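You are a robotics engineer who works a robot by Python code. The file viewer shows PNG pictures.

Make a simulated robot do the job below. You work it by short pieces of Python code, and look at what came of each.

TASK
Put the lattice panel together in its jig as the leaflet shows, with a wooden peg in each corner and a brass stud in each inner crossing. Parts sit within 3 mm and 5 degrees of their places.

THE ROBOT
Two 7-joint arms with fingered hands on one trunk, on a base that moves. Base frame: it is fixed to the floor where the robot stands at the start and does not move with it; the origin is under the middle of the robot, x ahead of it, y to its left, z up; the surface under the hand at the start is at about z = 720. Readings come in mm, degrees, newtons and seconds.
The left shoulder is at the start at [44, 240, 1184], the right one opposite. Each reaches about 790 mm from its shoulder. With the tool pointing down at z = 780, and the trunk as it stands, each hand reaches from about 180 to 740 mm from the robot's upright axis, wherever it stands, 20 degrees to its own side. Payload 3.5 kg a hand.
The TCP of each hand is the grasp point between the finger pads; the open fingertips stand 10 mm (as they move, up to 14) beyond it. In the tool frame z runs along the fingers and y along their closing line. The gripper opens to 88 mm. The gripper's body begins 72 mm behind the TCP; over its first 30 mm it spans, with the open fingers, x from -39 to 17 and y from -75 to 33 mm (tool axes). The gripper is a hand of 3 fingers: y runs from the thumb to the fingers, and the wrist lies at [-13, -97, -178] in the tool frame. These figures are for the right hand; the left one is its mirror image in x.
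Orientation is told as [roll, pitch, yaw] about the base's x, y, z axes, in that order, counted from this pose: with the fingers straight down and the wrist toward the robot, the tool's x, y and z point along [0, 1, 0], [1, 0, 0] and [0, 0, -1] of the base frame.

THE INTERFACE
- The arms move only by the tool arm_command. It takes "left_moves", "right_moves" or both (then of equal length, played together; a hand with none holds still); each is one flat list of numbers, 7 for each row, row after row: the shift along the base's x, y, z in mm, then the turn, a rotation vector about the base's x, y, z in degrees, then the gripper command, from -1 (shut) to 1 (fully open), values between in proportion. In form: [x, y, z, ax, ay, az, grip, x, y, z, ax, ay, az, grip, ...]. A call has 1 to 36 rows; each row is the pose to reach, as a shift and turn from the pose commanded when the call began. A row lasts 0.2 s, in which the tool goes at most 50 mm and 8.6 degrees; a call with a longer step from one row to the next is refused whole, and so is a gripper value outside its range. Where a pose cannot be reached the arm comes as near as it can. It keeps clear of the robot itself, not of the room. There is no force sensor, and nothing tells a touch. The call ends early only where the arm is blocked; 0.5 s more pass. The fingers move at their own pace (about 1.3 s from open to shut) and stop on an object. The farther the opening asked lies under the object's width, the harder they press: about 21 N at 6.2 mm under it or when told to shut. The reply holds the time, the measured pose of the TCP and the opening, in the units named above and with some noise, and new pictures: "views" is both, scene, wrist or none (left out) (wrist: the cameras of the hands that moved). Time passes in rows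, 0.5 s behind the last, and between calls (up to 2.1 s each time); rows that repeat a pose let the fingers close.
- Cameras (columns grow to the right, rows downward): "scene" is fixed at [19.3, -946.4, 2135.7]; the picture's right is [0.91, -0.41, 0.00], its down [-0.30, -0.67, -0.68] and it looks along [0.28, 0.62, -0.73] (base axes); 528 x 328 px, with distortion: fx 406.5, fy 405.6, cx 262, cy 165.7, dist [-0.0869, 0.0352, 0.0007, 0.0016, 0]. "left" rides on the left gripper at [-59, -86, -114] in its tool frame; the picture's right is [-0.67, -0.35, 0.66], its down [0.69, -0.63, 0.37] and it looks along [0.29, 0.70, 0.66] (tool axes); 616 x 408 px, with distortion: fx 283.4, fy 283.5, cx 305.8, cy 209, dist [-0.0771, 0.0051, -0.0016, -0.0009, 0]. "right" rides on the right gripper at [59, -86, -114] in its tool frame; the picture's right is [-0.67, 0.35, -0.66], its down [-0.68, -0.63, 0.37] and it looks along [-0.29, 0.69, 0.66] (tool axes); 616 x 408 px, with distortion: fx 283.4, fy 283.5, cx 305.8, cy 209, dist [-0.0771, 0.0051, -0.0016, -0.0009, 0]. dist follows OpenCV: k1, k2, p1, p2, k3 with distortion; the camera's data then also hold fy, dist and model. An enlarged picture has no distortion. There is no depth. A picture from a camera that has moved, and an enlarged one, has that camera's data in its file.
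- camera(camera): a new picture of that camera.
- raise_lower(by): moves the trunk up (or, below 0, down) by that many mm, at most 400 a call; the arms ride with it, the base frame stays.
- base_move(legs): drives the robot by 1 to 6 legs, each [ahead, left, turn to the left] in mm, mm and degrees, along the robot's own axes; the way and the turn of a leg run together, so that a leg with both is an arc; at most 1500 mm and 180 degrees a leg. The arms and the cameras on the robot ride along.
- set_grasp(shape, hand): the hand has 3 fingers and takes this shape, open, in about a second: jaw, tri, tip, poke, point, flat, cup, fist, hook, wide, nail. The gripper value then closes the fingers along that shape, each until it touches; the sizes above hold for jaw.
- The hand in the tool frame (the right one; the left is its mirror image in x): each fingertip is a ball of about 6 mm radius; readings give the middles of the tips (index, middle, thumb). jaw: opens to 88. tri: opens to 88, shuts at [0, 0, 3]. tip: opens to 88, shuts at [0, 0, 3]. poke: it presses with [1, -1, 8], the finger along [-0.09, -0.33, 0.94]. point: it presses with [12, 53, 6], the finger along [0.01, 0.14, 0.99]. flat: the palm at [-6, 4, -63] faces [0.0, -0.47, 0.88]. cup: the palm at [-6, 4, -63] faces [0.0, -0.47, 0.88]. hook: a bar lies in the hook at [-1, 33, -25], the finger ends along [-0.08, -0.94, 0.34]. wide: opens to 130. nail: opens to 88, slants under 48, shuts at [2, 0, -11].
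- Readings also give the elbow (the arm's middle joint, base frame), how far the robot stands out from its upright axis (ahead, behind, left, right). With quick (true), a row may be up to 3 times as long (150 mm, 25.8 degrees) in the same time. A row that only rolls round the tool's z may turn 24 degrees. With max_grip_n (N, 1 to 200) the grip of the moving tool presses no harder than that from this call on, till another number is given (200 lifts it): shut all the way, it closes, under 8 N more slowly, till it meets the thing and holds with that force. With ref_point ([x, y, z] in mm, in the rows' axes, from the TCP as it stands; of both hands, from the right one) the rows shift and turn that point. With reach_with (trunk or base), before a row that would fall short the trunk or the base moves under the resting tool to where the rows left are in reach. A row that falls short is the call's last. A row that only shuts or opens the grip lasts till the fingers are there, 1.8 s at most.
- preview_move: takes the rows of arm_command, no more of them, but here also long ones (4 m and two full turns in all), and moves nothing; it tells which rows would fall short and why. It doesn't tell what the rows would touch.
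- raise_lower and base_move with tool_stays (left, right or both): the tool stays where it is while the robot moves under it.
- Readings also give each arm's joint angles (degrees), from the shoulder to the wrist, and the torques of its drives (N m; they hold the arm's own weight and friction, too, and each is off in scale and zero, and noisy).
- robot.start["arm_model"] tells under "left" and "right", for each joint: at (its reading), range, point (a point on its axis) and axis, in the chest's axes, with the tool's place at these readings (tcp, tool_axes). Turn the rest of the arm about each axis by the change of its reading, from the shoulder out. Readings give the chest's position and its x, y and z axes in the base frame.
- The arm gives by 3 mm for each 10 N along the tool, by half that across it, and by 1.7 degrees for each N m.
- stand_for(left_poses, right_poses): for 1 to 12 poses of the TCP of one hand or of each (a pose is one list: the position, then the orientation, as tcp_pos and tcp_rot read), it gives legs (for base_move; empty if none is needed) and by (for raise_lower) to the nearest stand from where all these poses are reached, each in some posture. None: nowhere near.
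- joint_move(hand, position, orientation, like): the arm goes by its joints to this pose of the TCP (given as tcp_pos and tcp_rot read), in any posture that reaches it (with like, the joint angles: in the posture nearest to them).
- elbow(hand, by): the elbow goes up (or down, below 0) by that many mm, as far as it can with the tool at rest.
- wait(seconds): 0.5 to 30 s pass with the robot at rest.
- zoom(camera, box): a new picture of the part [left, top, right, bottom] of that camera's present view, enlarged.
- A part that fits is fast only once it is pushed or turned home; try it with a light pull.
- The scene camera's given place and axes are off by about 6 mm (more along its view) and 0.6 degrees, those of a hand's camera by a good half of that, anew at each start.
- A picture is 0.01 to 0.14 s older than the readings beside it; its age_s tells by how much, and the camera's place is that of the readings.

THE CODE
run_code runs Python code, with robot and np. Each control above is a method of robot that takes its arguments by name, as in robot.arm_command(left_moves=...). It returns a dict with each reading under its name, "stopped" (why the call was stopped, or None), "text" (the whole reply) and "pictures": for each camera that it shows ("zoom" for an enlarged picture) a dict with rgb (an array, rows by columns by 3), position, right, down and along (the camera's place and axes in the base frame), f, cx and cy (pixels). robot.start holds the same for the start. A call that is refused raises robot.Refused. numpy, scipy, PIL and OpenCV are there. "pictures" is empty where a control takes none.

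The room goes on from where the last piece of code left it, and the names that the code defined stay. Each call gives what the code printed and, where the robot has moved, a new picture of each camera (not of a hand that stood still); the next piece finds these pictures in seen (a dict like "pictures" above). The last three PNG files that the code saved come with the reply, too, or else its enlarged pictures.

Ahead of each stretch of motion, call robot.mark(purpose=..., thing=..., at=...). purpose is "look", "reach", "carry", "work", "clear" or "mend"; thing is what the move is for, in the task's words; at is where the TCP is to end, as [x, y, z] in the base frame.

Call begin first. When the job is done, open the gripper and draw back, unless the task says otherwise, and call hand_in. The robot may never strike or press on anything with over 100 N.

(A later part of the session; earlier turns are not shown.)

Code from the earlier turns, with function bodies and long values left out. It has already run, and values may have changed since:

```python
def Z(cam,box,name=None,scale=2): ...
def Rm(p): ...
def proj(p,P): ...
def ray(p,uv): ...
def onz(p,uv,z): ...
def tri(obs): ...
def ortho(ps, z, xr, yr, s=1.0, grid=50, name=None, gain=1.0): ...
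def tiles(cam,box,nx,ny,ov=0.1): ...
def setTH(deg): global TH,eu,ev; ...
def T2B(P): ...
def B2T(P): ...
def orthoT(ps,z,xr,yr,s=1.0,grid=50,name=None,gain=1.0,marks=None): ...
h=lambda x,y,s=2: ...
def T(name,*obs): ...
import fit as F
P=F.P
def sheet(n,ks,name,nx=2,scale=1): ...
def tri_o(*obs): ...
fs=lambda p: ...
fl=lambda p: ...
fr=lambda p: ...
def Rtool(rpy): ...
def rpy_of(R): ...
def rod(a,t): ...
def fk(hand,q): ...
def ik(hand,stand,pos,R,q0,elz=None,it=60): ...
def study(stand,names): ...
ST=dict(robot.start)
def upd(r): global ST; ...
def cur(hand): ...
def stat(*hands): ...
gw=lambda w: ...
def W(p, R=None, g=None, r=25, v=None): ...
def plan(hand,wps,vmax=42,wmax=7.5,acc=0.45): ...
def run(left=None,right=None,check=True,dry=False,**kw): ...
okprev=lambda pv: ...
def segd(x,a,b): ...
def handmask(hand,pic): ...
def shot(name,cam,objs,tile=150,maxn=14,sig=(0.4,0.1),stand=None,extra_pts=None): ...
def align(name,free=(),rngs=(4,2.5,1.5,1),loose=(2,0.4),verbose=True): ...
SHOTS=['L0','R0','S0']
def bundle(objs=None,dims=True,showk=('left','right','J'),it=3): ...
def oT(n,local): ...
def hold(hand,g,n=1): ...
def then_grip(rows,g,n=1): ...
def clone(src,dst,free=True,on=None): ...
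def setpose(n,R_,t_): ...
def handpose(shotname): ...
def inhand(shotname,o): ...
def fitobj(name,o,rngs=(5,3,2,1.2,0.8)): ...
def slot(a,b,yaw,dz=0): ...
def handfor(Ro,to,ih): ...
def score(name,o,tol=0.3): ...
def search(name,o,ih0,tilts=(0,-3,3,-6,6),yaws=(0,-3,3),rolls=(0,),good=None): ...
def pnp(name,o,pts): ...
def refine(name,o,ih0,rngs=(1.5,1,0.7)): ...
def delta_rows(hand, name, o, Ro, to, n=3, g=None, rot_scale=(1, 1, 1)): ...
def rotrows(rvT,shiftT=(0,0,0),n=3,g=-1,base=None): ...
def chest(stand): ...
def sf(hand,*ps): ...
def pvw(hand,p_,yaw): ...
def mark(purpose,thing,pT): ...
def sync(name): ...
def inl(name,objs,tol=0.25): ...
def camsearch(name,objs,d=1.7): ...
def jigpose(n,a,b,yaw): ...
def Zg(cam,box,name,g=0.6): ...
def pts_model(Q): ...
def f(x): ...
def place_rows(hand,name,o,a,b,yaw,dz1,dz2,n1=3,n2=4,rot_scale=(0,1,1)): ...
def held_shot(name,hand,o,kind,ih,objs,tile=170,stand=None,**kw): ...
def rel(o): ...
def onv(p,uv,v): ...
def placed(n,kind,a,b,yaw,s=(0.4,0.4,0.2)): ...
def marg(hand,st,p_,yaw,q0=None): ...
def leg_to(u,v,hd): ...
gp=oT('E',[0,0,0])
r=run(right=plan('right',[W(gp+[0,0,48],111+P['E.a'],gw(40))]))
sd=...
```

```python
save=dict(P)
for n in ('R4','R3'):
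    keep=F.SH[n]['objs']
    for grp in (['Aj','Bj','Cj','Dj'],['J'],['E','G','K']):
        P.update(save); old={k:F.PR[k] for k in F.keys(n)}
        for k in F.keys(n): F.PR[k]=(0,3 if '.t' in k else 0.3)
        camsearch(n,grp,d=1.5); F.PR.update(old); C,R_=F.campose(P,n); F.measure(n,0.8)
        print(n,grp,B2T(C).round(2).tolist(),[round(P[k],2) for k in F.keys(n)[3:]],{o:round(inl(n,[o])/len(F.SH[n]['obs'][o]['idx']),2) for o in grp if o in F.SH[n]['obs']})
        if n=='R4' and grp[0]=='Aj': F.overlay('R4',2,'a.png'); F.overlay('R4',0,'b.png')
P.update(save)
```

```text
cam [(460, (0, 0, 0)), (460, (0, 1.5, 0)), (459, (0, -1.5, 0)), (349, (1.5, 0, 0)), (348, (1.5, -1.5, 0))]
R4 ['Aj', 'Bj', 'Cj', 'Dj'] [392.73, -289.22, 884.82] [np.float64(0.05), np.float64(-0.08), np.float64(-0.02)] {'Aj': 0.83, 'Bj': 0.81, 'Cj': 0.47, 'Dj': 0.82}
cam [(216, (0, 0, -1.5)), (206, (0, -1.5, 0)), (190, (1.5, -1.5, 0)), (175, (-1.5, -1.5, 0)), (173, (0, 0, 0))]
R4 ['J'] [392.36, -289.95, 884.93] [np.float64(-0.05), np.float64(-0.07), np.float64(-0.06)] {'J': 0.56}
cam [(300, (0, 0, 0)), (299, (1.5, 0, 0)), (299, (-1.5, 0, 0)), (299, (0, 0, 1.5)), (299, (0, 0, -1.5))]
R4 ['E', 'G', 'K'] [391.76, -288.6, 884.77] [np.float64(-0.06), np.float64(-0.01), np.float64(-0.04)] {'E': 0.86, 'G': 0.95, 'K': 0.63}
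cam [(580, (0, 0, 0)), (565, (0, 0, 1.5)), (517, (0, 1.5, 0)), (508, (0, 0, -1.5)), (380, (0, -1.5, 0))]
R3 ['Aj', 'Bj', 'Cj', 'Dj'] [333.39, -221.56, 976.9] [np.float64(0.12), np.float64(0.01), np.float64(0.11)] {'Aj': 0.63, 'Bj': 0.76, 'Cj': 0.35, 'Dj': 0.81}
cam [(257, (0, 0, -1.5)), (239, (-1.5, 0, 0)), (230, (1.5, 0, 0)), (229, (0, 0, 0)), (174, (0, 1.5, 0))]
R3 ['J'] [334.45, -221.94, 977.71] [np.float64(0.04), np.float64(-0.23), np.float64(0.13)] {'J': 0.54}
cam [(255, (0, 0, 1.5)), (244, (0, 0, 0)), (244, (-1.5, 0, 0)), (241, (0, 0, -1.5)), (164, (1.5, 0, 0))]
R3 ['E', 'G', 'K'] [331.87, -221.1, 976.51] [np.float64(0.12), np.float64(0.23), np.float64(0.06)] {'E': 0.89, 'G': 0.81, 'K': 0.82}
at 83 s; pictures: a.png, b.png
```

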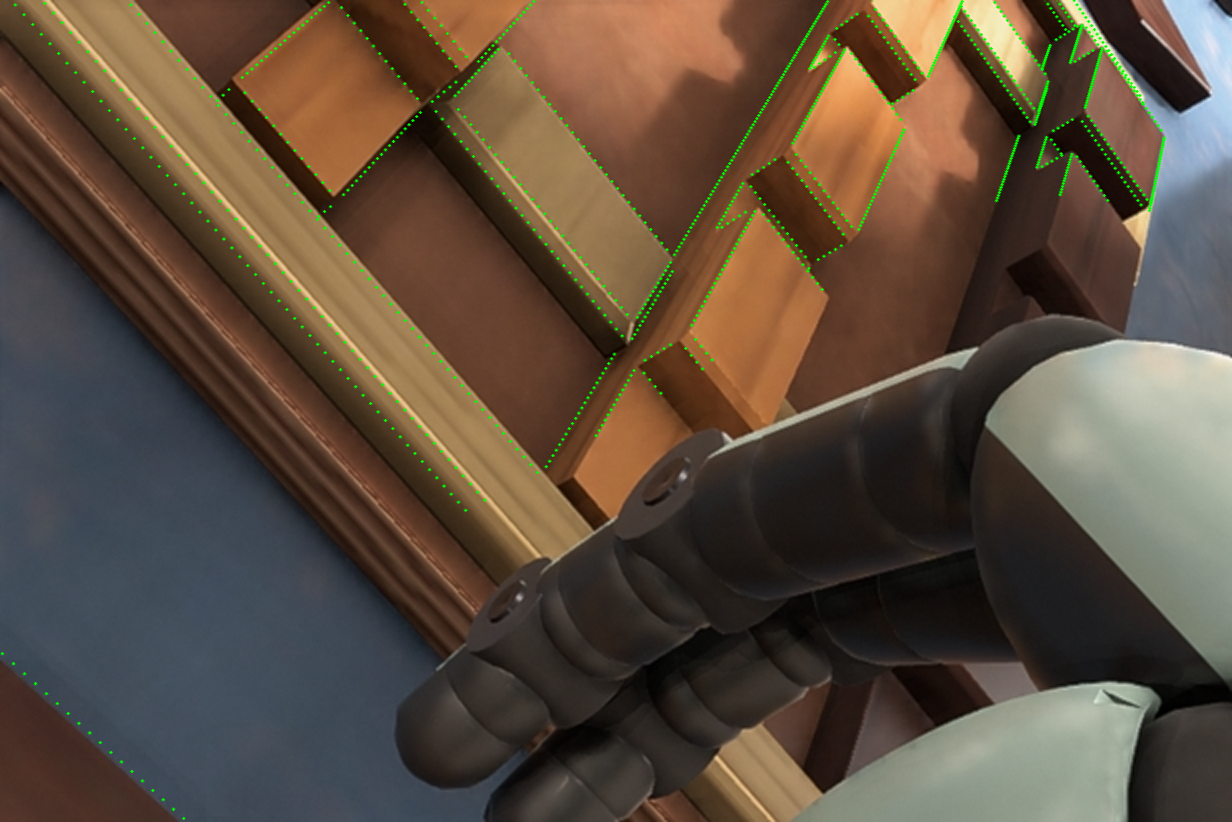

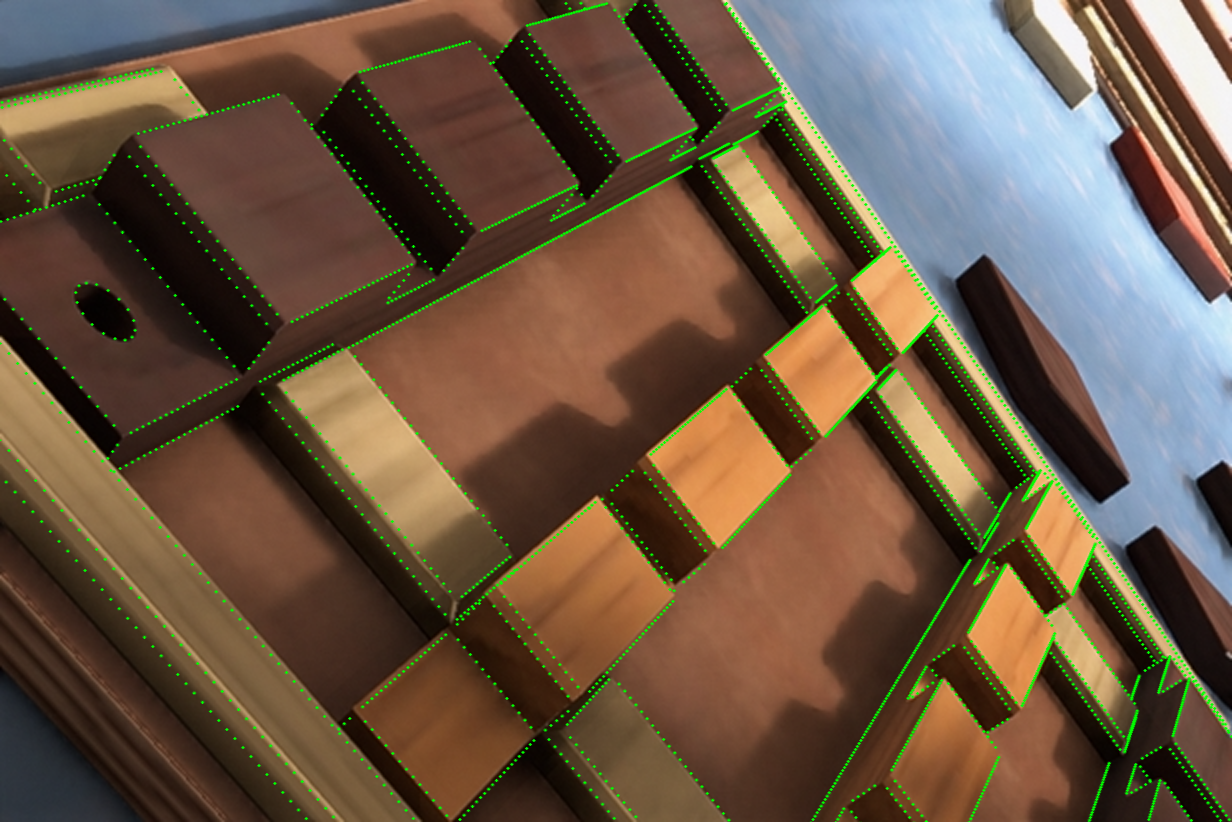

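```python
for n in ('L15','L17','L20'):
    F.SH[n]['objs']=[o for o in F.SH[n]['objs'] if o!='Cj']; F.SH[n]['obs'].pop('Cj',None)
for it_ in range(2):
    for n in ('R2','R3','R4'): F.measure(n,1.2 if it_==0 else 0.8)
    sd=bundle(showk=())
sd=bundle(showk=('right','J','Aj','Bj','Cj','Dj','E','R4'))
sync('R4'); gp=oT('E',[0,0,17.5]); print(gp)
rows=plan('right',[W(gp+[0,0,14],111+P['E.a'],r=8),W(gp,v=9)])
r=run(right=then_grip(rows,-1)); stat('right')
clone('E','Eg'); shot('R5','right',['Eg'],tile=200); ih=search('R5','Eg',inhand('R5','Eg'),tilts=(0,),yaws=(0,-1.5,1.5))
Z('right',[200,170,420,380],'a.png');
```

```text
right.tx=-3.52(0.92)  right.ty=-7.26(0.59)  right.tz=-0.55(0.93)  right.rx=-0.37(0.07)  right.ry=-0.13(0.07)  right.rz=-0.24(0.07)
J.u=430.80(0.27)  J.v=51.81(0.28)  J.a=0.10(0.04)
Aj.u=-104.94(0.07)  Aj.v=0.31(0.05)  Aj.a=90.25(0.02)
Bj.u=104.62(0.06)  Bj.v=-0.21(0.03)  Bj.a=89.80(0.02)
Cj.u=-35.59(0.04)  Cj.v=-0.33(0.06)  Cj.a=90.03(0.02)
Dj.u=35.23(0.04)  Dj.v=-0.49(0.06)  Dj.a=90.01(0.02)
E.u=453.36(0.34)  E.v=-203.86(0.31)  E.a=2.81(0.04)
R4.tx=0.18(0.36)  R4.ty=-0.36(0.40)  R4.tz=-0.17(0.35)  R4.rx=-0.01(0.07)  R4.ry=-0.04(0.07)  R4.rz=-0.05(0.07)
[ 453.4 -203.9  738.7]
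right T [ 453.7 -202.3  738.2] rot [0.0, 0.1, 113.7] w 24.9 tips [[4.8, 17.0, 4.1], [-8.9, 18.4, 3.5], [-0.8, -20.4, 2.0]] q [-7.1, 55.0, -8.1, 104.0, 103.6, -69.0, -46.1] elbow [ 241.5 -458.6  990.2] tq [2.54, 8.31, 4.66, 1.75, 0.5, 0.17, -0.05]
t 85.3 chest [27.3, -25.2, 1170.7] base [22.2, -30.8, 47.6]
[(171.0, (0, 0, -1.5)), (170.0, (0, 0, 0)), (170.0, (0, 0, 1.5))]
R5 Eg:177/0.05
Eg.u=454.01(0.73)  Eg.v=-205.11(0.72)  Eg.a=2.77(0.17)  Eg.z=-0.62(0.68)  Eg.rx=-0.12(0.27)  Eg.ry=0.03(0.18)  R5.tx=0.00(0.60)  R5.ty=-0.00(0.60)  R5.tz=-0.00(0.60)  R5.rx=-0.00(0.15)  R5.ry=0.00(0.15)  R5.rz=0.00(0.15)
in hand [-0.2 -2.8 17.6] [0.1 0.  0. ]
at 85 s; pictures: scene, right, a.png
```

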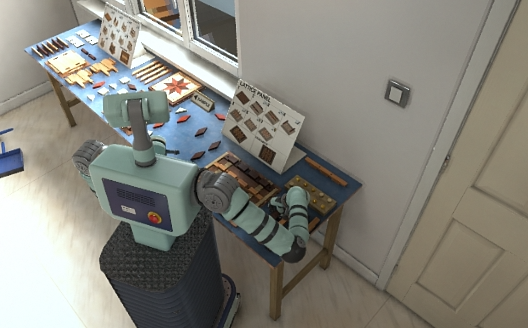

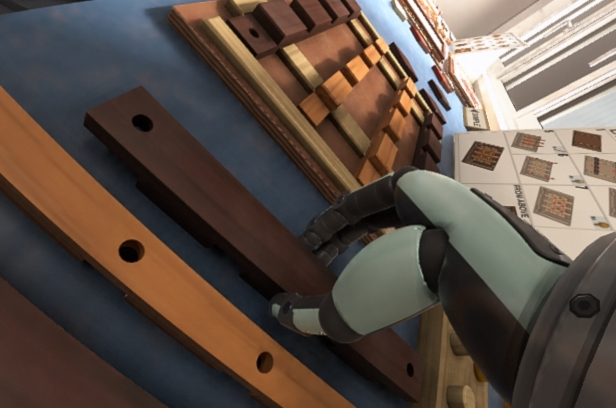

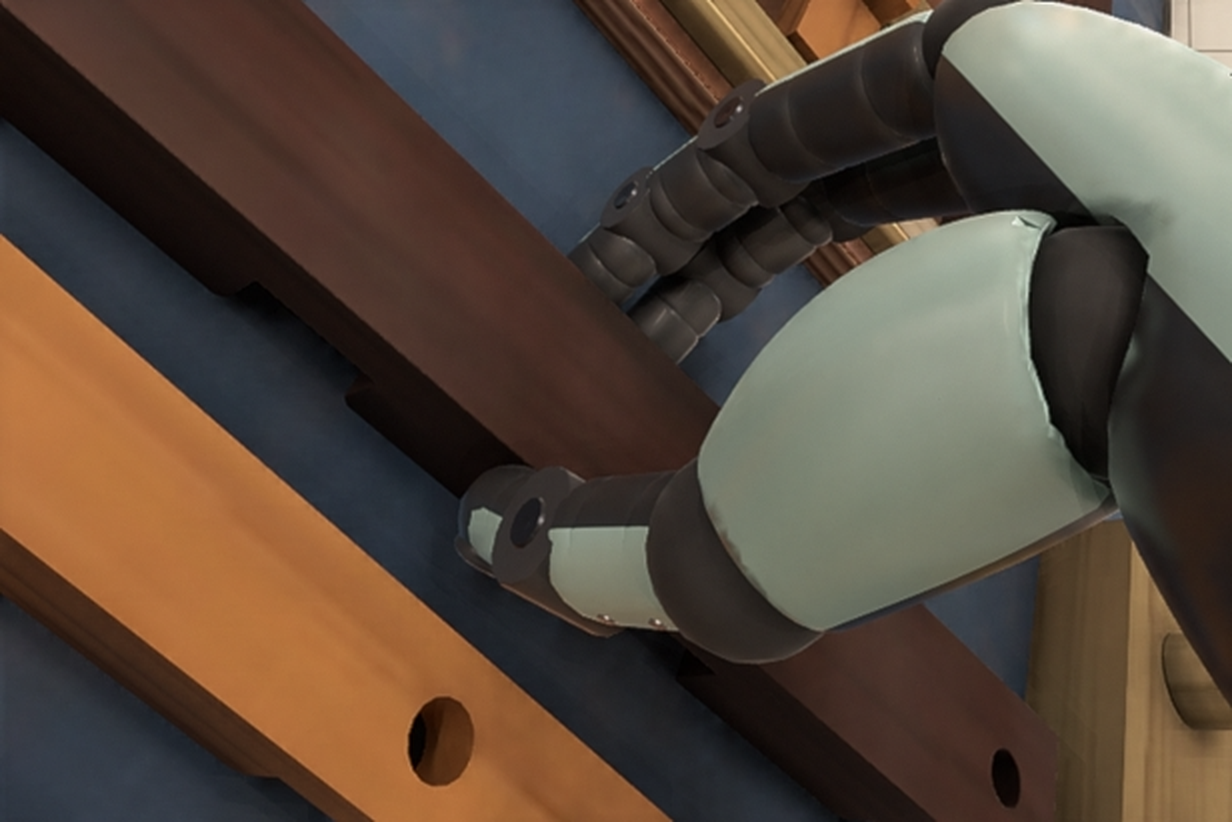

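```python
pe_,_=handfor(*slot(0,140,0,0),ih); mark('carry','first dark short rail',pe_)
pt,Rt=handfor(*slot(0,140,0,21),ih); p0=B2T(cur('right')[0])
rows=plan('right',[W(p0+[-4,0,62],r=28,v=20),W(pt+[0,0,28],Rt,r=25),W(pt,v=14)])
r=run(right=rows); stat('right')
LB=['Aj','Bj','Cj','Dj']
ih=held_shot('R6','right','Eh','SD',ih,['J']+LB,tilts=(0,2,-2),yaws=(0,-2,2,-4,4))
```

```text
right T [430.6 194.  771.9] rot [0.0, -0.4, 111.3] w 21.1 tips [[4.9, 17.3, 3.3], [-8.9, 18.4, 3.5], [-0.1, -18.6, 1.7]] q [40.3, 16.1, -40.6, 84.5, 64.6, -73.0, 3.2] elbow [ 353.1 -179.3  935.3] tq [10.59, 0.21, 3.5, 3.08, 0.34, 0.46, 0.05]
t 89.6 chest [27.1, -24.5, 1171.8] base [22.2, -30.8, 47.6]
cam [(241, (0, 0, 1.7)), (239, (0, 0, 0)), (224, (0, 0, -1.7)), (158, (0, 1.7, 0)), (151, (1.7, 0, 0))]
[(178.0, (0, 0, 0)), (178.0, (0, 0, -2)), (178.0, (0, -2, 0)), (178.0, (0, -2, 2)), (137.0, (0, 2, 0)), (137.0, (0, 2, -2))]
R6 J:151/0.07 Aj:77/0.07 Bj:28/0.25 Cj:95/0.06 Dj:38/0.07 Eh:184/0.04
Eh.u=430.47(0.10)  Eh.v=191.93(0.11)  Eh.a=1.16(0.07)  Eh.z=21.69(0.15)  Eh.rx=-0.49(0.23)  Eh.ry=0.67(0.10)  R6.tx=-0.96(0.19)  R6.ty=-0.45(0.23)  R6.tz=0.97(0.13)  R6.rx=0.10(0.08)  R6.ry=0.09(0.08)  R6.rz=-0.03(0.05)
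in hand [-0.5 -3.1 16.1] [ 1.   0.7 -0.7]
Eh in jig: a -0.08 b 140.12 dz 21.69 | roll -0.49 tilt 0.67 yaw 1.06
at 90 s; pictures: scene, right, a.png
```

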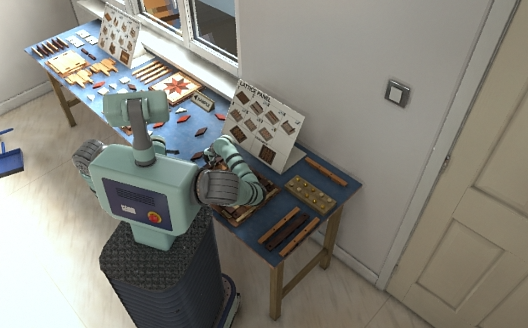

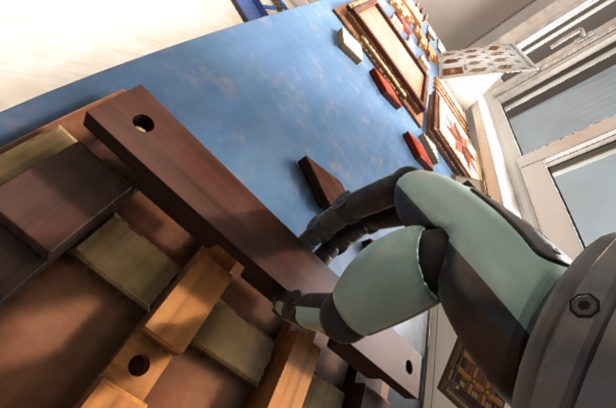

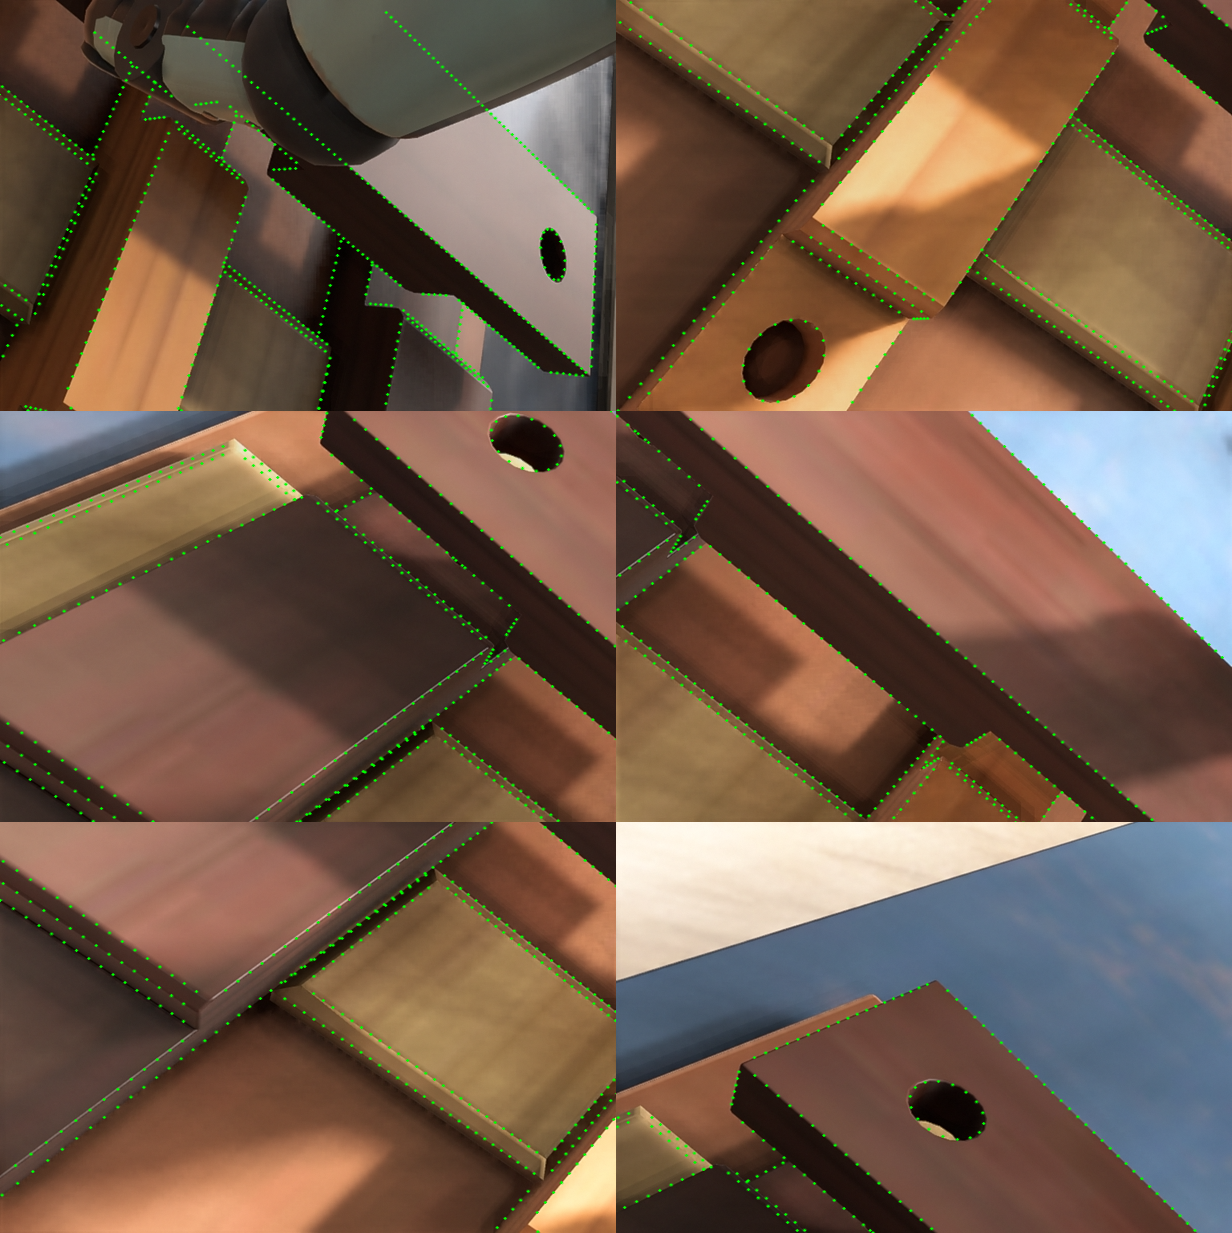

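```python
rows=place_rows('right','R6','Eh',-0.15,140.1,0,12.5,-2.0,n1=3,n2=5); print(rows[-1])
r=run(right=rows); stat('right')
ih=held_shot('R7','right','Eh2','SD',ih,['J']+LB,tilts=(0,2,-2),yaws=(0,-2,2))
```

```text
[ -0.2  -0.1 -23.7   0.2  -0.6  -1.1  -1. ]
right T [429.5 192.6 750.5] rot [-0.6, -0.3, 110.4] w 21.5 tips [[4.9, 17.3, 3.3], [-8.6, 17.0, 2.9], [-0.5, -20.5, 2.3]] q [39.1, 15.0, -41.5, 81.3, 61.4, -68.8, 1.0] elbow [ 345.1 -174.5  928.3] tq [8.5, 0.53, 2.71, 2.23, 0.12, -0.08, 0.07]
t 91.6 chest [27.2, -26.7, 1171.2] base [22.2, -30.9, 47.6]
cam [(219, (0, 0, 1.7)), (215, (0, 0, 0)), (180, (1.7, 0, 0)), (176, (0, 0, -1.7)), (145, (-1.7, 0, 0))]
[(149.0, (0, 0, 2)), (148.0, (0, 0, 0)), (148.0, (0, 2, 0)), (147.0, (0, 0, -2)), (147.0, (0, 2, -2)), (99.0, (0, -2, 0))]
R7 J:211/0.10 Aj:66/0.10 Bj:21/0.37 Cj:97/0.05 Dj:24/0.38 Eh2:138/0.03
Eh2.u=430.06(0.13)  Eh2.v=191.80(0.18)  Eh2.a=-0.27(0.10)  Eh2.z=-0.35(0.19)  Eh2.rx=-0.48(0.27)  Eh2.ry=-0.33(0.14)  R7.tx=0.48(0.16)  R7.ty=-0.69(0.16)  R7.tz=0.89(0.08)  R7.rx=-0.20(0.06)  R7.ry=0.02(0.07)  R7.rz=-0.22(0.03)
in hand [ 0.3 -1.6 17.6] [-0.4 -0.2  0.5]
Eh2 in jig: a -0.49 b 139.99 dz -0.35 | roll -0.48 tilt -0.33 yaw -0.37
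at 92 s; pictures: scene, right, a.png
```

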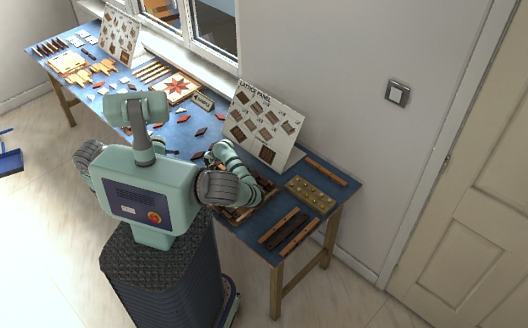

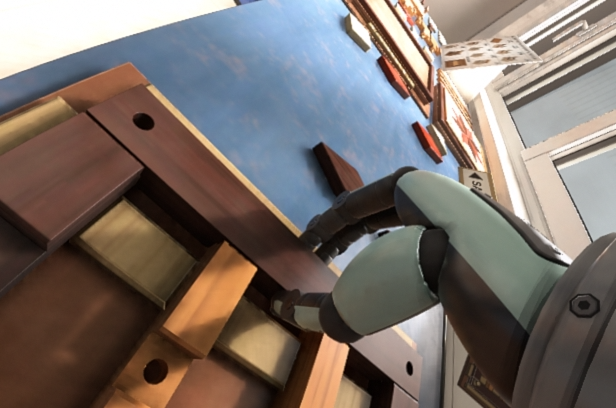

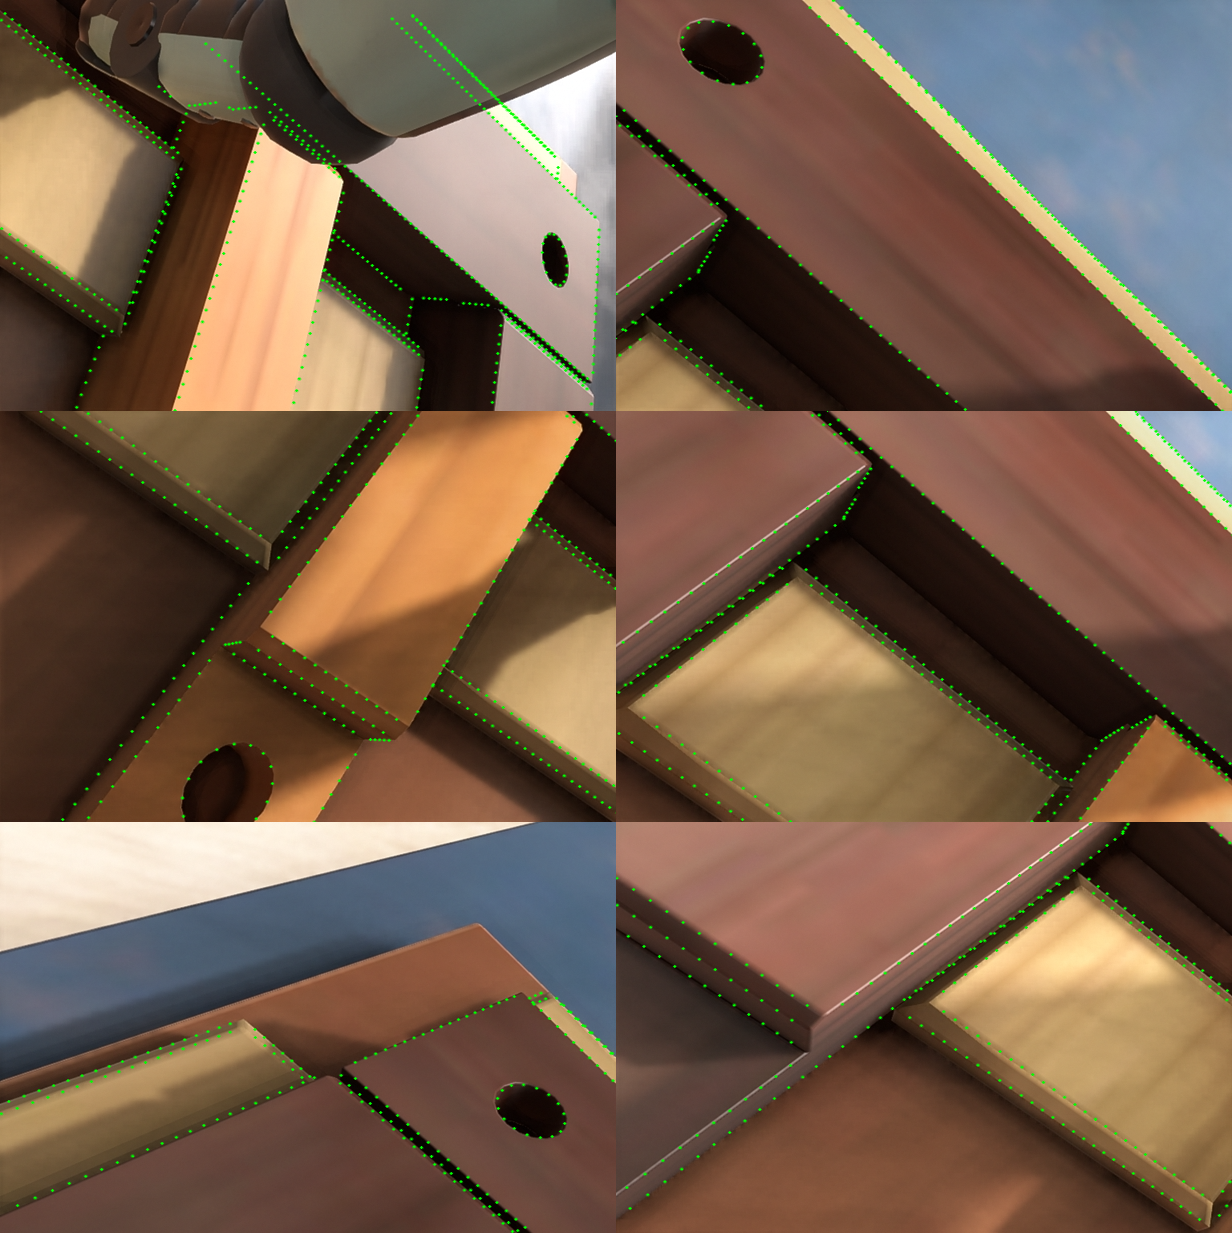

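```python
placed('Ej','SD',-0.3,140,0)
p0=B2T(cur('right')[0]); mark('clear','first dark short rail',p0+[0,0,40])
run(right=hold('right',gw(38)),check=False)
gp=oT('F',[0,0,0]); mark('reach','second dark short rail',gp+[0,0,17.5])
r=run(right=plan('right',[W(p0+[0,0,48],r=30,v=25),W(gp+[0,10,78],111+P['F.a'],r=30),W(gp+[0,0,46],v=18)])); stat('right')
shot('R8','right',['J','G','F','Hh','Aj','Cj','K'],tile=200); align('R8'); camsearch('R8',F.SH['R8']['objs'],d=1.2); SHOTS.append('R8')
sd=bundle(showk=('right','F','R8'))
for rng in (1.5,1):
    F.measure('R8',rng); sd=F.solve(['R8'],F.keys('F','G','Hh'),k=2,it=3,verbose=rng==1)
F.show(sd,F.keys('F','G','Hh')); sheet('R8',range(4),'a.png')
```

```text
right T [ 422.6 -299.4  767.4] rot [0.0, -0.3, 110.2] w 38.0 tips [[5.8, 24.9, 2.7], [-9.6, 24.8, 3.4], [0.0, -25.8, 3.7]] q [-27.0, 61.4, 7.1, 106.9, 116.4, -67.1, -57.9] elbow [ 189.2 -506.7 1047.7] tq [0.05, 8.76, 4.65, 1.91, 0.42, 0.24, 0.09]
t 97.1 chest [28.5, -25.8, 1169.6] base [22.2, -30.8, 47.6]
R8 J:474/0.30 G:112/0.06 F:192/0.07 Hh:144/0.06 Aj:262/0.12 Cj:204/0.10 K:58/0.03
cam [(783, (0, 0, 0)), (759, (0, 0, 1.2)), (651, (-1.2, 0, 0)), (621, (0, -1.2, 0)), (607, (0, 0, -1.2))]
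right.tx=-3.53(0.91)  right.ty=-7.27(0.58)  right.tz=-0.53(0.92)  right.rx=-0.37(0.07)  right.ry=-0.12(0.06)  right.rz=-0.26(0.07)
F.u=422.13(0.35)  F.v=-298.47(0.31)  F.a=-0.76(0.05)
R8.tx=-0.04(0.32)  R8.ty=-0.11(0.35)  R8.tz=0.07(0.31)  R8.rx=0.03(0.06)  R8.ry=0.02(0.06)  R8.rz=-0.04(0.06)
R8 J:479/0.47 G:113/0.04 F:193/0.07 Hh:145/0.03 Aj:260/0.36 Cj:211/0.36 K:60/0.10
F.u=422.08(0.07)  F.v=-298.21(0.03)  F.a=-0.69(0.03)  G.u=421.13(0.10)  G.v=-251.97(0.09)  G.a=0.17(0.08)  Hh.u=438.12(0.09)  Hh.v=-350.68(0.04)  Hh.a=1.60(0.03)
at 97 s; pictures: scene, right, a.png
```

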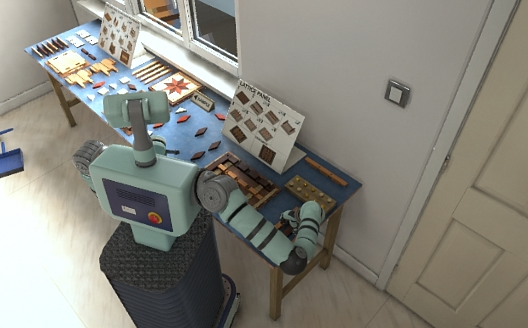

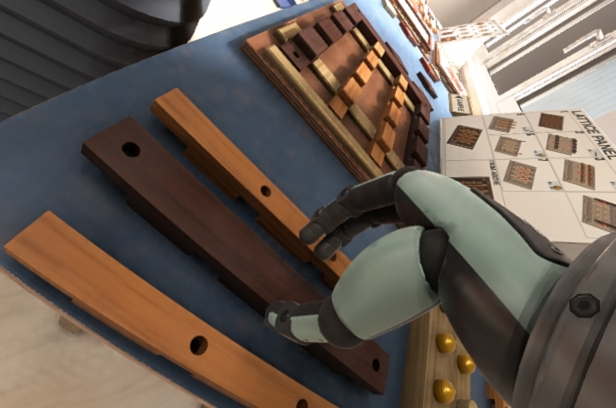

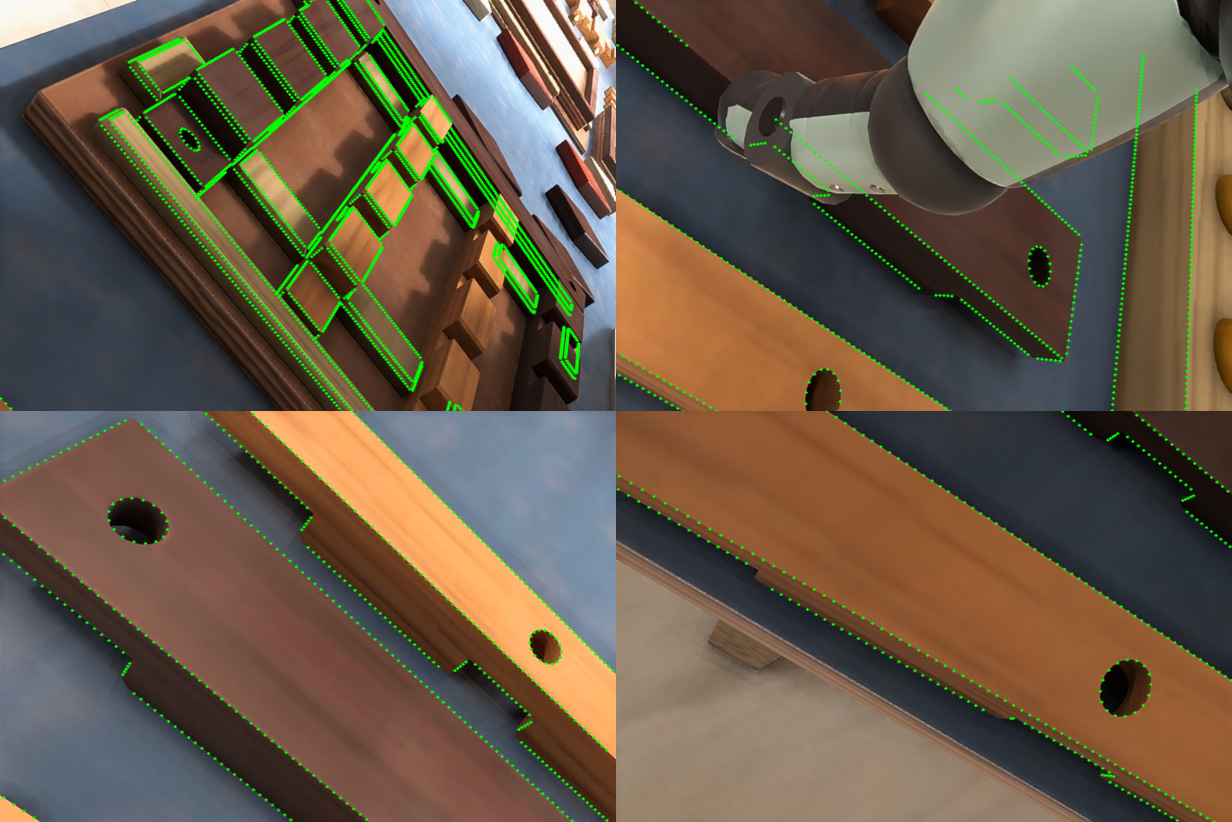

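```python
def grasp_bar(hand,o,shotname,gz,dy=0,yaw0=111,g=None):
    sync(shotname); gp=oT(o,[0,dy,gz]); print(gp)
    rows=plan(hand,[W(gp+[0,0,15],yaw0+P[o+'.a'],g,r=8),W(gp,v=9)])
    run(**{hand:then_grip(rows,-1)}); stat(hand)
    clone(o,o+'g'); shot(shotname+'g',hand,[o+'g'],tile=200); return search(shotname+'g',o+'g',inhand(shotname+'g',o+'g'),tilts=(0,),yaws=(0,-1.5,1.5))
ih=grasp_bar('right','F','R8',17.5,dy=-0.3)
assert 18<ST['right_gripper_width']<30 and abs(ih[1][2]-17.5)<2
pe_,_=handfor(*slot(0,-140,0,0),ih); mark('carry','second dark short rail',pe_)
pt,Rt=handfor(*slot(0,-140,0,21),ih); p0=B2T(cur('right')[0])
rows=plan('right',[W(p0+[0,0,55],r=25,v=20),W(pt+[0,0,22],Rt,r=22),W(pt,v=14)])
r=run(right=rows); stat('right')
ih=held_shot('R9','right','Fh','SD',ih,['J']+LB+['Ej'],tilts=(0,2,-2),yaws=(0,-2,2,-4,4))
```

```text
[ 422.1 -298.5  738.7]
right T [ 422.3 -298.6  739.5] rot [-0.1, -0.1, 110.2] w 26.4 tips [[5.2, 17.8, 3.2], [-9.0, 18.2, 1.5], [1.0, -18.2, 2.0]] q [-24.2, 58.5, 3.8, 103.1, 114.0, -66.6, -60.5] elbow [ 188.9 -499.6 1029.2] tq [-0.19, 6.97, 3.11, 0.63, -0.13, -0.12, -0.03]
t 99.2 chest [27.4, -26.3, 1170.3] base [22.2, -30.8, 47.6]
[(183.0, (0, 0, 1.5)), (170.0, (0, 0, 0)), (48.0, (0, 0, -1.5))]
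R8g Fg:188/0.04
Fg.u=421.14(0.73)  Fg.v=-300.68(0.72)  Fg.a=-1.73(0.16)  Fg.z=-0.21(0.67)  Fg.rx=-0.05(0.26)  Fg.ry=0.11(0.18)  R8g.tx=0.00(0.60)  R8g.ty=-0.00(0.60)  R8g.tz=0.00(0.60)  R8g.rx=0.00(0.15)  R8g.ry=0.00(0.15)  R8g.rz=0.00(0.15)
in hand [ 1.1 -2.2 18.5] [0.1 0.1 1. ]
right T [432.5 -86.8 771.4] rot [0.1, 0.5, 112.2] w 23.6 tips [[3.9, 18.5, 3.0], [-9.0, 18.2, 1.5], [-0.4, -19.1, 1.5]] q [6.7, 52.7, -22.7, 115.4, 85.8, -67.7, -16.9] elbow [ 291.7 -421.6  974.1] tq [6.23, 5.95, 4.57, 2.63, 0.28, 0.73, 0.01]
t 102.5 chest [26.6, -25.0, 1171.4] base [22.2, -30.8, 47.6]
cam [(540, (0, 0, 0)), (453, (0, 1.7, 0)), (450, (1.7, 0, 0)), (439, (-1.7, 0, 0)), (403, (0, 0, 1.7))]
[(182.0, (0, 0, 0)), (182.0, (0, -2, 0)), (148.0, (0, 2, 0)), (113.0, (0, -2, 2)), (106.0, (0, 0, -2)), (105.0, (0, 2, -2))]
R9 J:425/0.10 Aj:287/0.11 Bj:19/0.26 Cj:209/0.29 Dj:87/0.41 Ej:124/0.13 Fh:182/0.06
Fh.u=432.57(0.11)  Fh.v=-87.50(0.11)  Fh.a=0.05(0.06)  Fh.z=18.47(0.15)  Fh.rx=-1.08(0.22)  Fh.ry=-0.39(0.10)  R9.tx=-0.24(0.13)  R9.ty=0.31(0.09)  R9.tz=-0.81(0.08)  R9.rx=-0.11(0.02)  R9.ry=0.05(0.03)  R9.rz=-0.02(0.02)
in hand [ 0.1  0.5 20. ] [ 0.4 -0.6  0.1]
Fh in jig: a 1.49 b -139.30 dz 18.47 | roll -1.08 tilt -0.39 yaw -0.05
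at 102 s; pictures: scene, right, a.png
```

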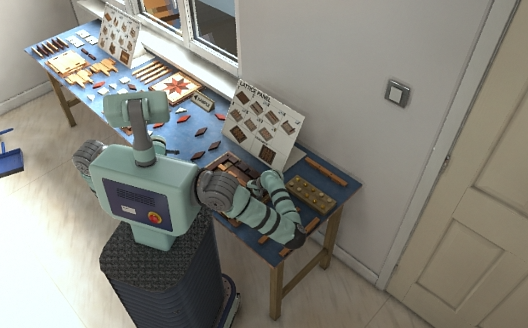

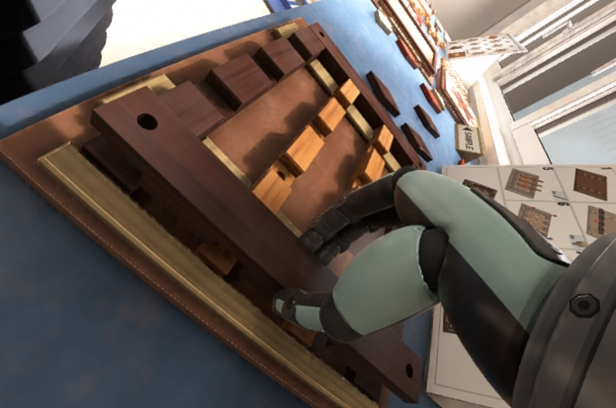

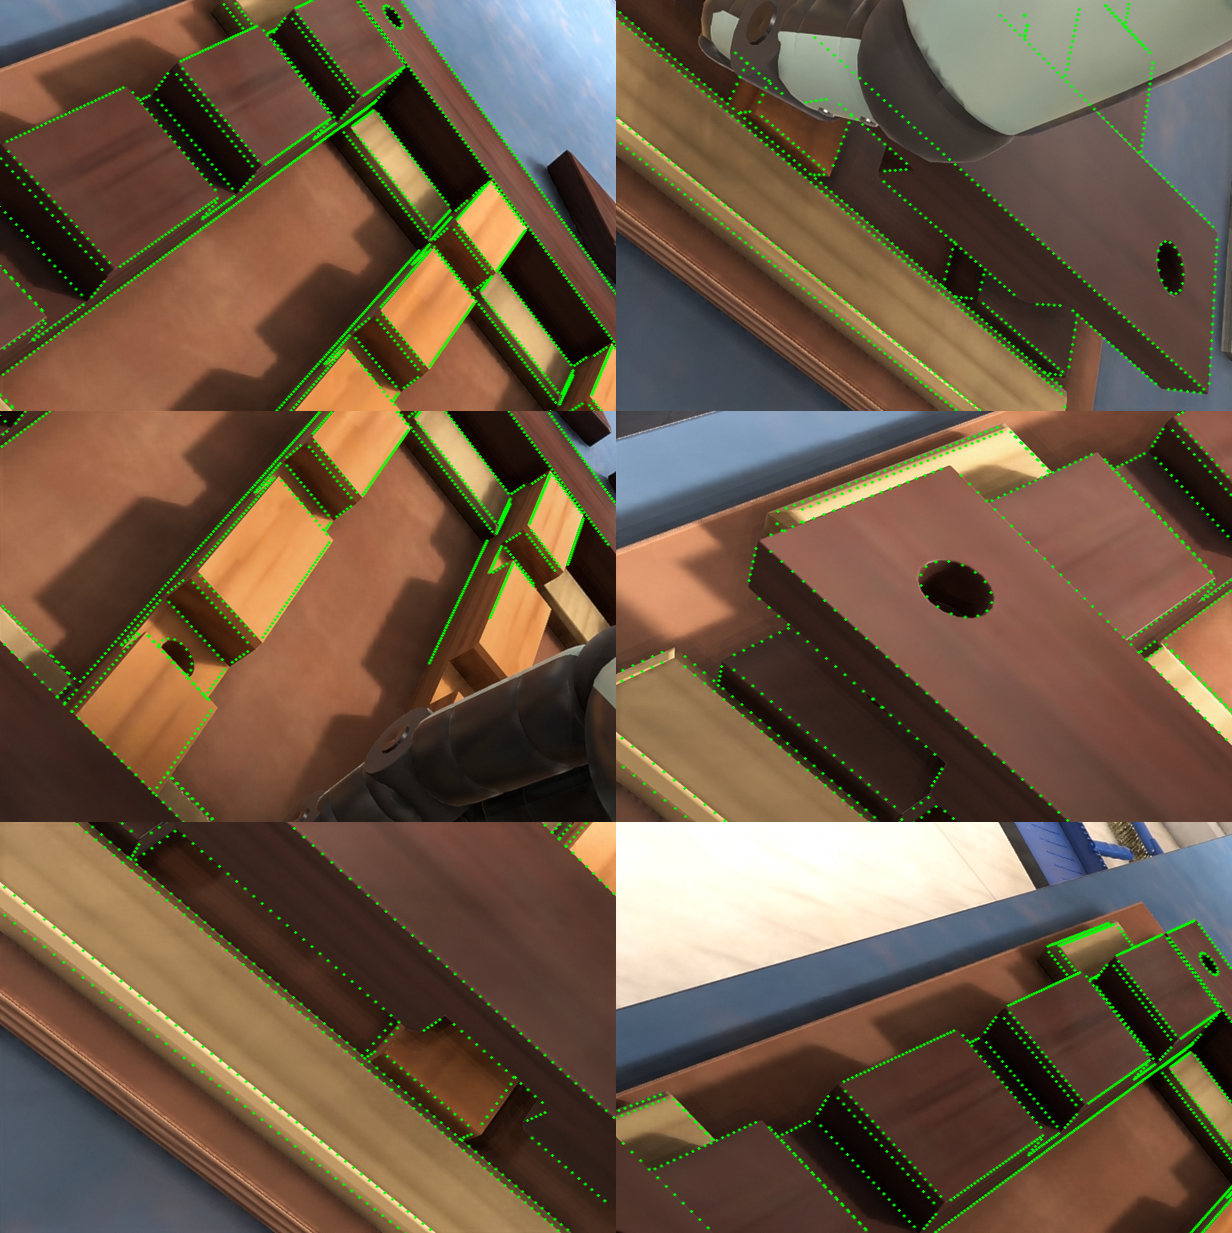

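```python
rows=place_rows('right','R9','Fh',-0.2,-140.1,0,12.5,-2.0,n1=3,n2=5); print(rows[-1])
r=run(right=rows); stat('right')
ih=held_shot('R10','right','Fh2','SD',ih,['J']+LB+['Ej'],tilts=(0,2,-2),yaws=(0,-2,2))
```

```text
[ -1.2  -1.3 -20.5  -0.1   0.4   0.   -1. ]
right T [430.5 -85.6 751.6] rot [-0.1, 0.3, 112.2] w 23.5 tips [[3.9, 18.5, 3.0], [-9.0, 18.2, 1.5], [-0.4, -19.1, 1.5]] q [5.6, 50.1, -22.9, 112.5, 84.2, -66.7, -20.4] elbow [ 285.3 -416.6  966. ] tq [4.11, 5.24, 3.01, 1.9, 0.44, 0.13, 0.0]
t 104.4 chest [26.2, -24.9, 1171.9] base [22.2, -30.8, 47.6]
cam [(517, (0, -1.7, 0)), (472, (0, 0, 0)), (418, (0, 1.7, 0)), (401, (-1.7, -1.7, 0)), (367, (1.7, -1.7, 0))]
[(171.0, (0, 0, -2)), (169.0, (0, -2, 0)), (165.0, (0, 0, 0)), (165.0, (0, 0, 2)), (165.0, (0, -2, 2)), (124.0, (0, 2, 0))]
R10 J:414/0.12 Aj:274/0.14 Bj:29/0.05 Cj:219/0.29 Dj:65/0.49 Ej:131/0.09 Fh2:118/0.05
Fh2.u=431.65(0.15)  Fh2.v=-87.14(0.18)  Fh2.a=0.03(0.09)  Fh2.z=-0.95(0.18)  Fh2.rx=0.08(0.30)  Fh2.ry=-0.13(0.14)  R10.tx=-1.05(0.12)  R10.ty=1.51(0.08)  R10.tz=-1.15(0.08)  R10.rx=0.12(0.02)  R10.ry=0.07(0.03)  R10.rz=0.15(0.02)
in hand [-1.2  0.3 19. ] [-0.7  0.2  0. ]
Fh2 in jig: a 0.57 b -138.93 dz -0.95 | roll 0.08 tilt -0.13 yaw -0.07
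at 104 s; pictures: scene, right, a.png
```

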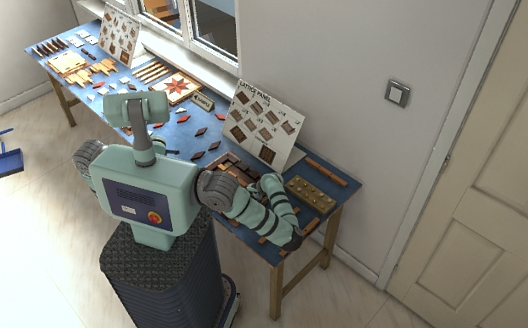

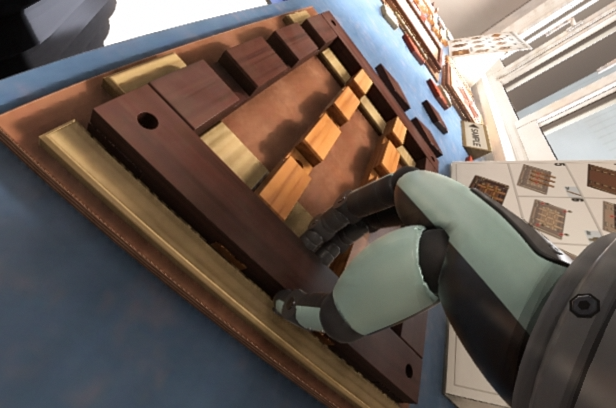

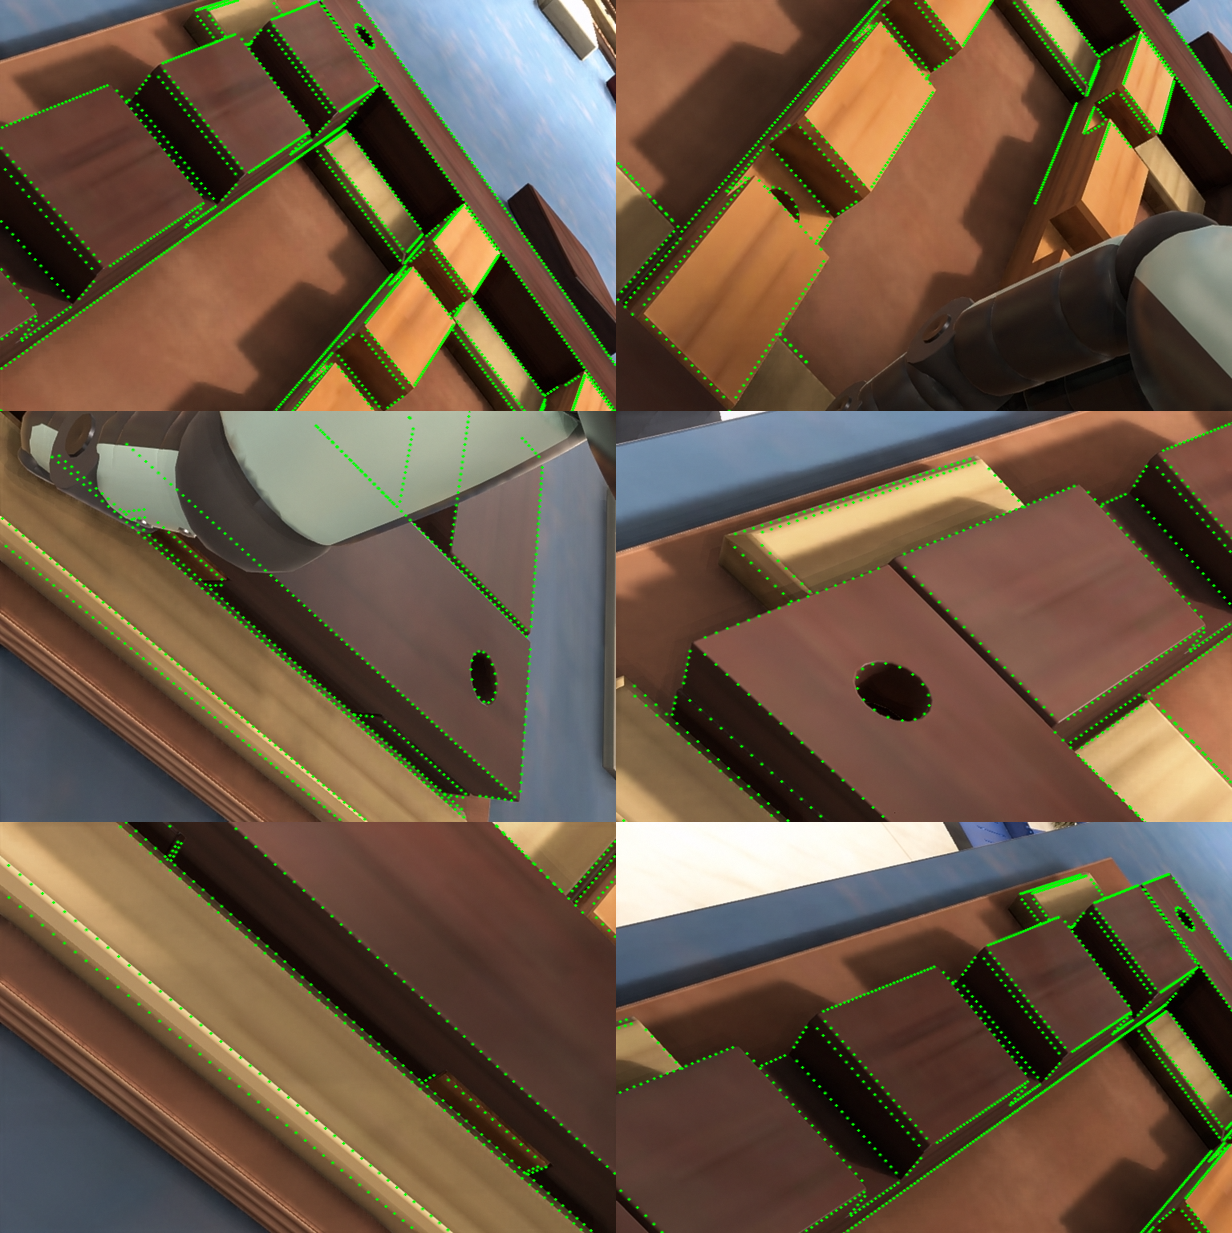

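```python
placed('Fj','SD',0,-140,0)
p0=B2T(cur('right')[0]); mark('clear','second dark short rail',p0+[0,0,40])
run(right=hold('right',gw(38)),check=False)
gp=oT('G',[0,0,0]); mark('reach','first light cross slat',gp+[0,0,17])
r=run(right=plan('right',[W(p0+[0,0,38],r=25,v=22),W(gp+[0,10,68],111+P['G.a'],gw(31),r=22),W(gp+[0,0,44],v=18)])); stat('right')
FR=LB+['Ej','Fj']
shot('R11','right',['J','G','Hh','K']+FR,tile=200); align('R11'); camsearch('R11',F.SH['R11']['objs'],d=1.2)
for rng in (1.5,1,0.8):
    F.measure('R11',rng); sd=F.solve(['R11'],F.keys('R11','G',*FR),k=2,it=3,verbose=rng==0.8)
F.show(sd,F.keys('R11','G',*FR)); sheet('R11',range(4),'a.png')
```

```text
right T [ 420.2 -252.1  766.1] rot [0.2, 0.0, 111.1] w 29.9 tips [[5.2, 22.0, 3.8], [-9.0, 21.8, 2.8], [-0.5, -21.8, 1.9]] q [-21.2, 62.4, -0.4, 111.3, 109.2, -63.1, -49.6] elbow [ 209.6 -502.3 1044.2] tq [1.48, 7.83, 4.2, 1.56, 0.37, 0.23, 0.05]
t 108.0 chest [28.1, -25.7, 1171.9] base [22.2, -30.8, 47.6]
R11 J:297/0.32 G:180/0.07 Hh:10/0.52 K:58/0.16 Aj:239/0.19 Bj:87/0.25 Cj:180/0.31 Dj:179/0.49 Ej:163/0.29 Fj:99/0.47
cam [(607, (0, -1.2, 0)), (601, (0, 0, 1.2)), (583, (0, 0, 0)), (553, (1.2, -1.2, 0)), (536, (1.2, 0, 0))]
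R11 J:323/0.26 G:136/0.30 Hh:25/0.06 K:58/0.09 Aj:239/0.10 Bj:88/0.12 Cj:198/0.09 Dj:188/0.06 Ej:163/0.14 Fj:103/0.08
G.u=421.53(0.16)  G.v=-252.71(0.08)  G.a=0.84(0.06)  Bj.u=105.41(0.21)  Bj.v=0.23(0.31)  Bj.a=89.94(0.14)  Aj.u=-104.80(0.08)  Aj.v=-0.38(0.19)  Aj.a=90.24(0.05)  Cj.u=-34.95(0.08)  Cj.v=0.08(0.20)  Cj.a=90.18(0.05)  Dj.u=35.01(0.09)  Dj.v=0.42(0.23)  Dj.a=90.12(0.06)  Ej.u=-0.38(0.20)  Ej.v=140.13(0.25)  Ej.a=0.21(0.14)  Fj.u=0.28(0.16)  Fj.v=-139.78(0.17)  Fj.a=0.13(0.12)  R11.tx=-0.43(0.15)  R11.ty=-0.43(0.15)  R11.tz=0.23(0.08)  R11.rx=-0.09(0.02)  R11.ry=0.16(0.02)  R11.rz=-0.02(0.02)
at 108 s; pictures: scene, right, a.png
```

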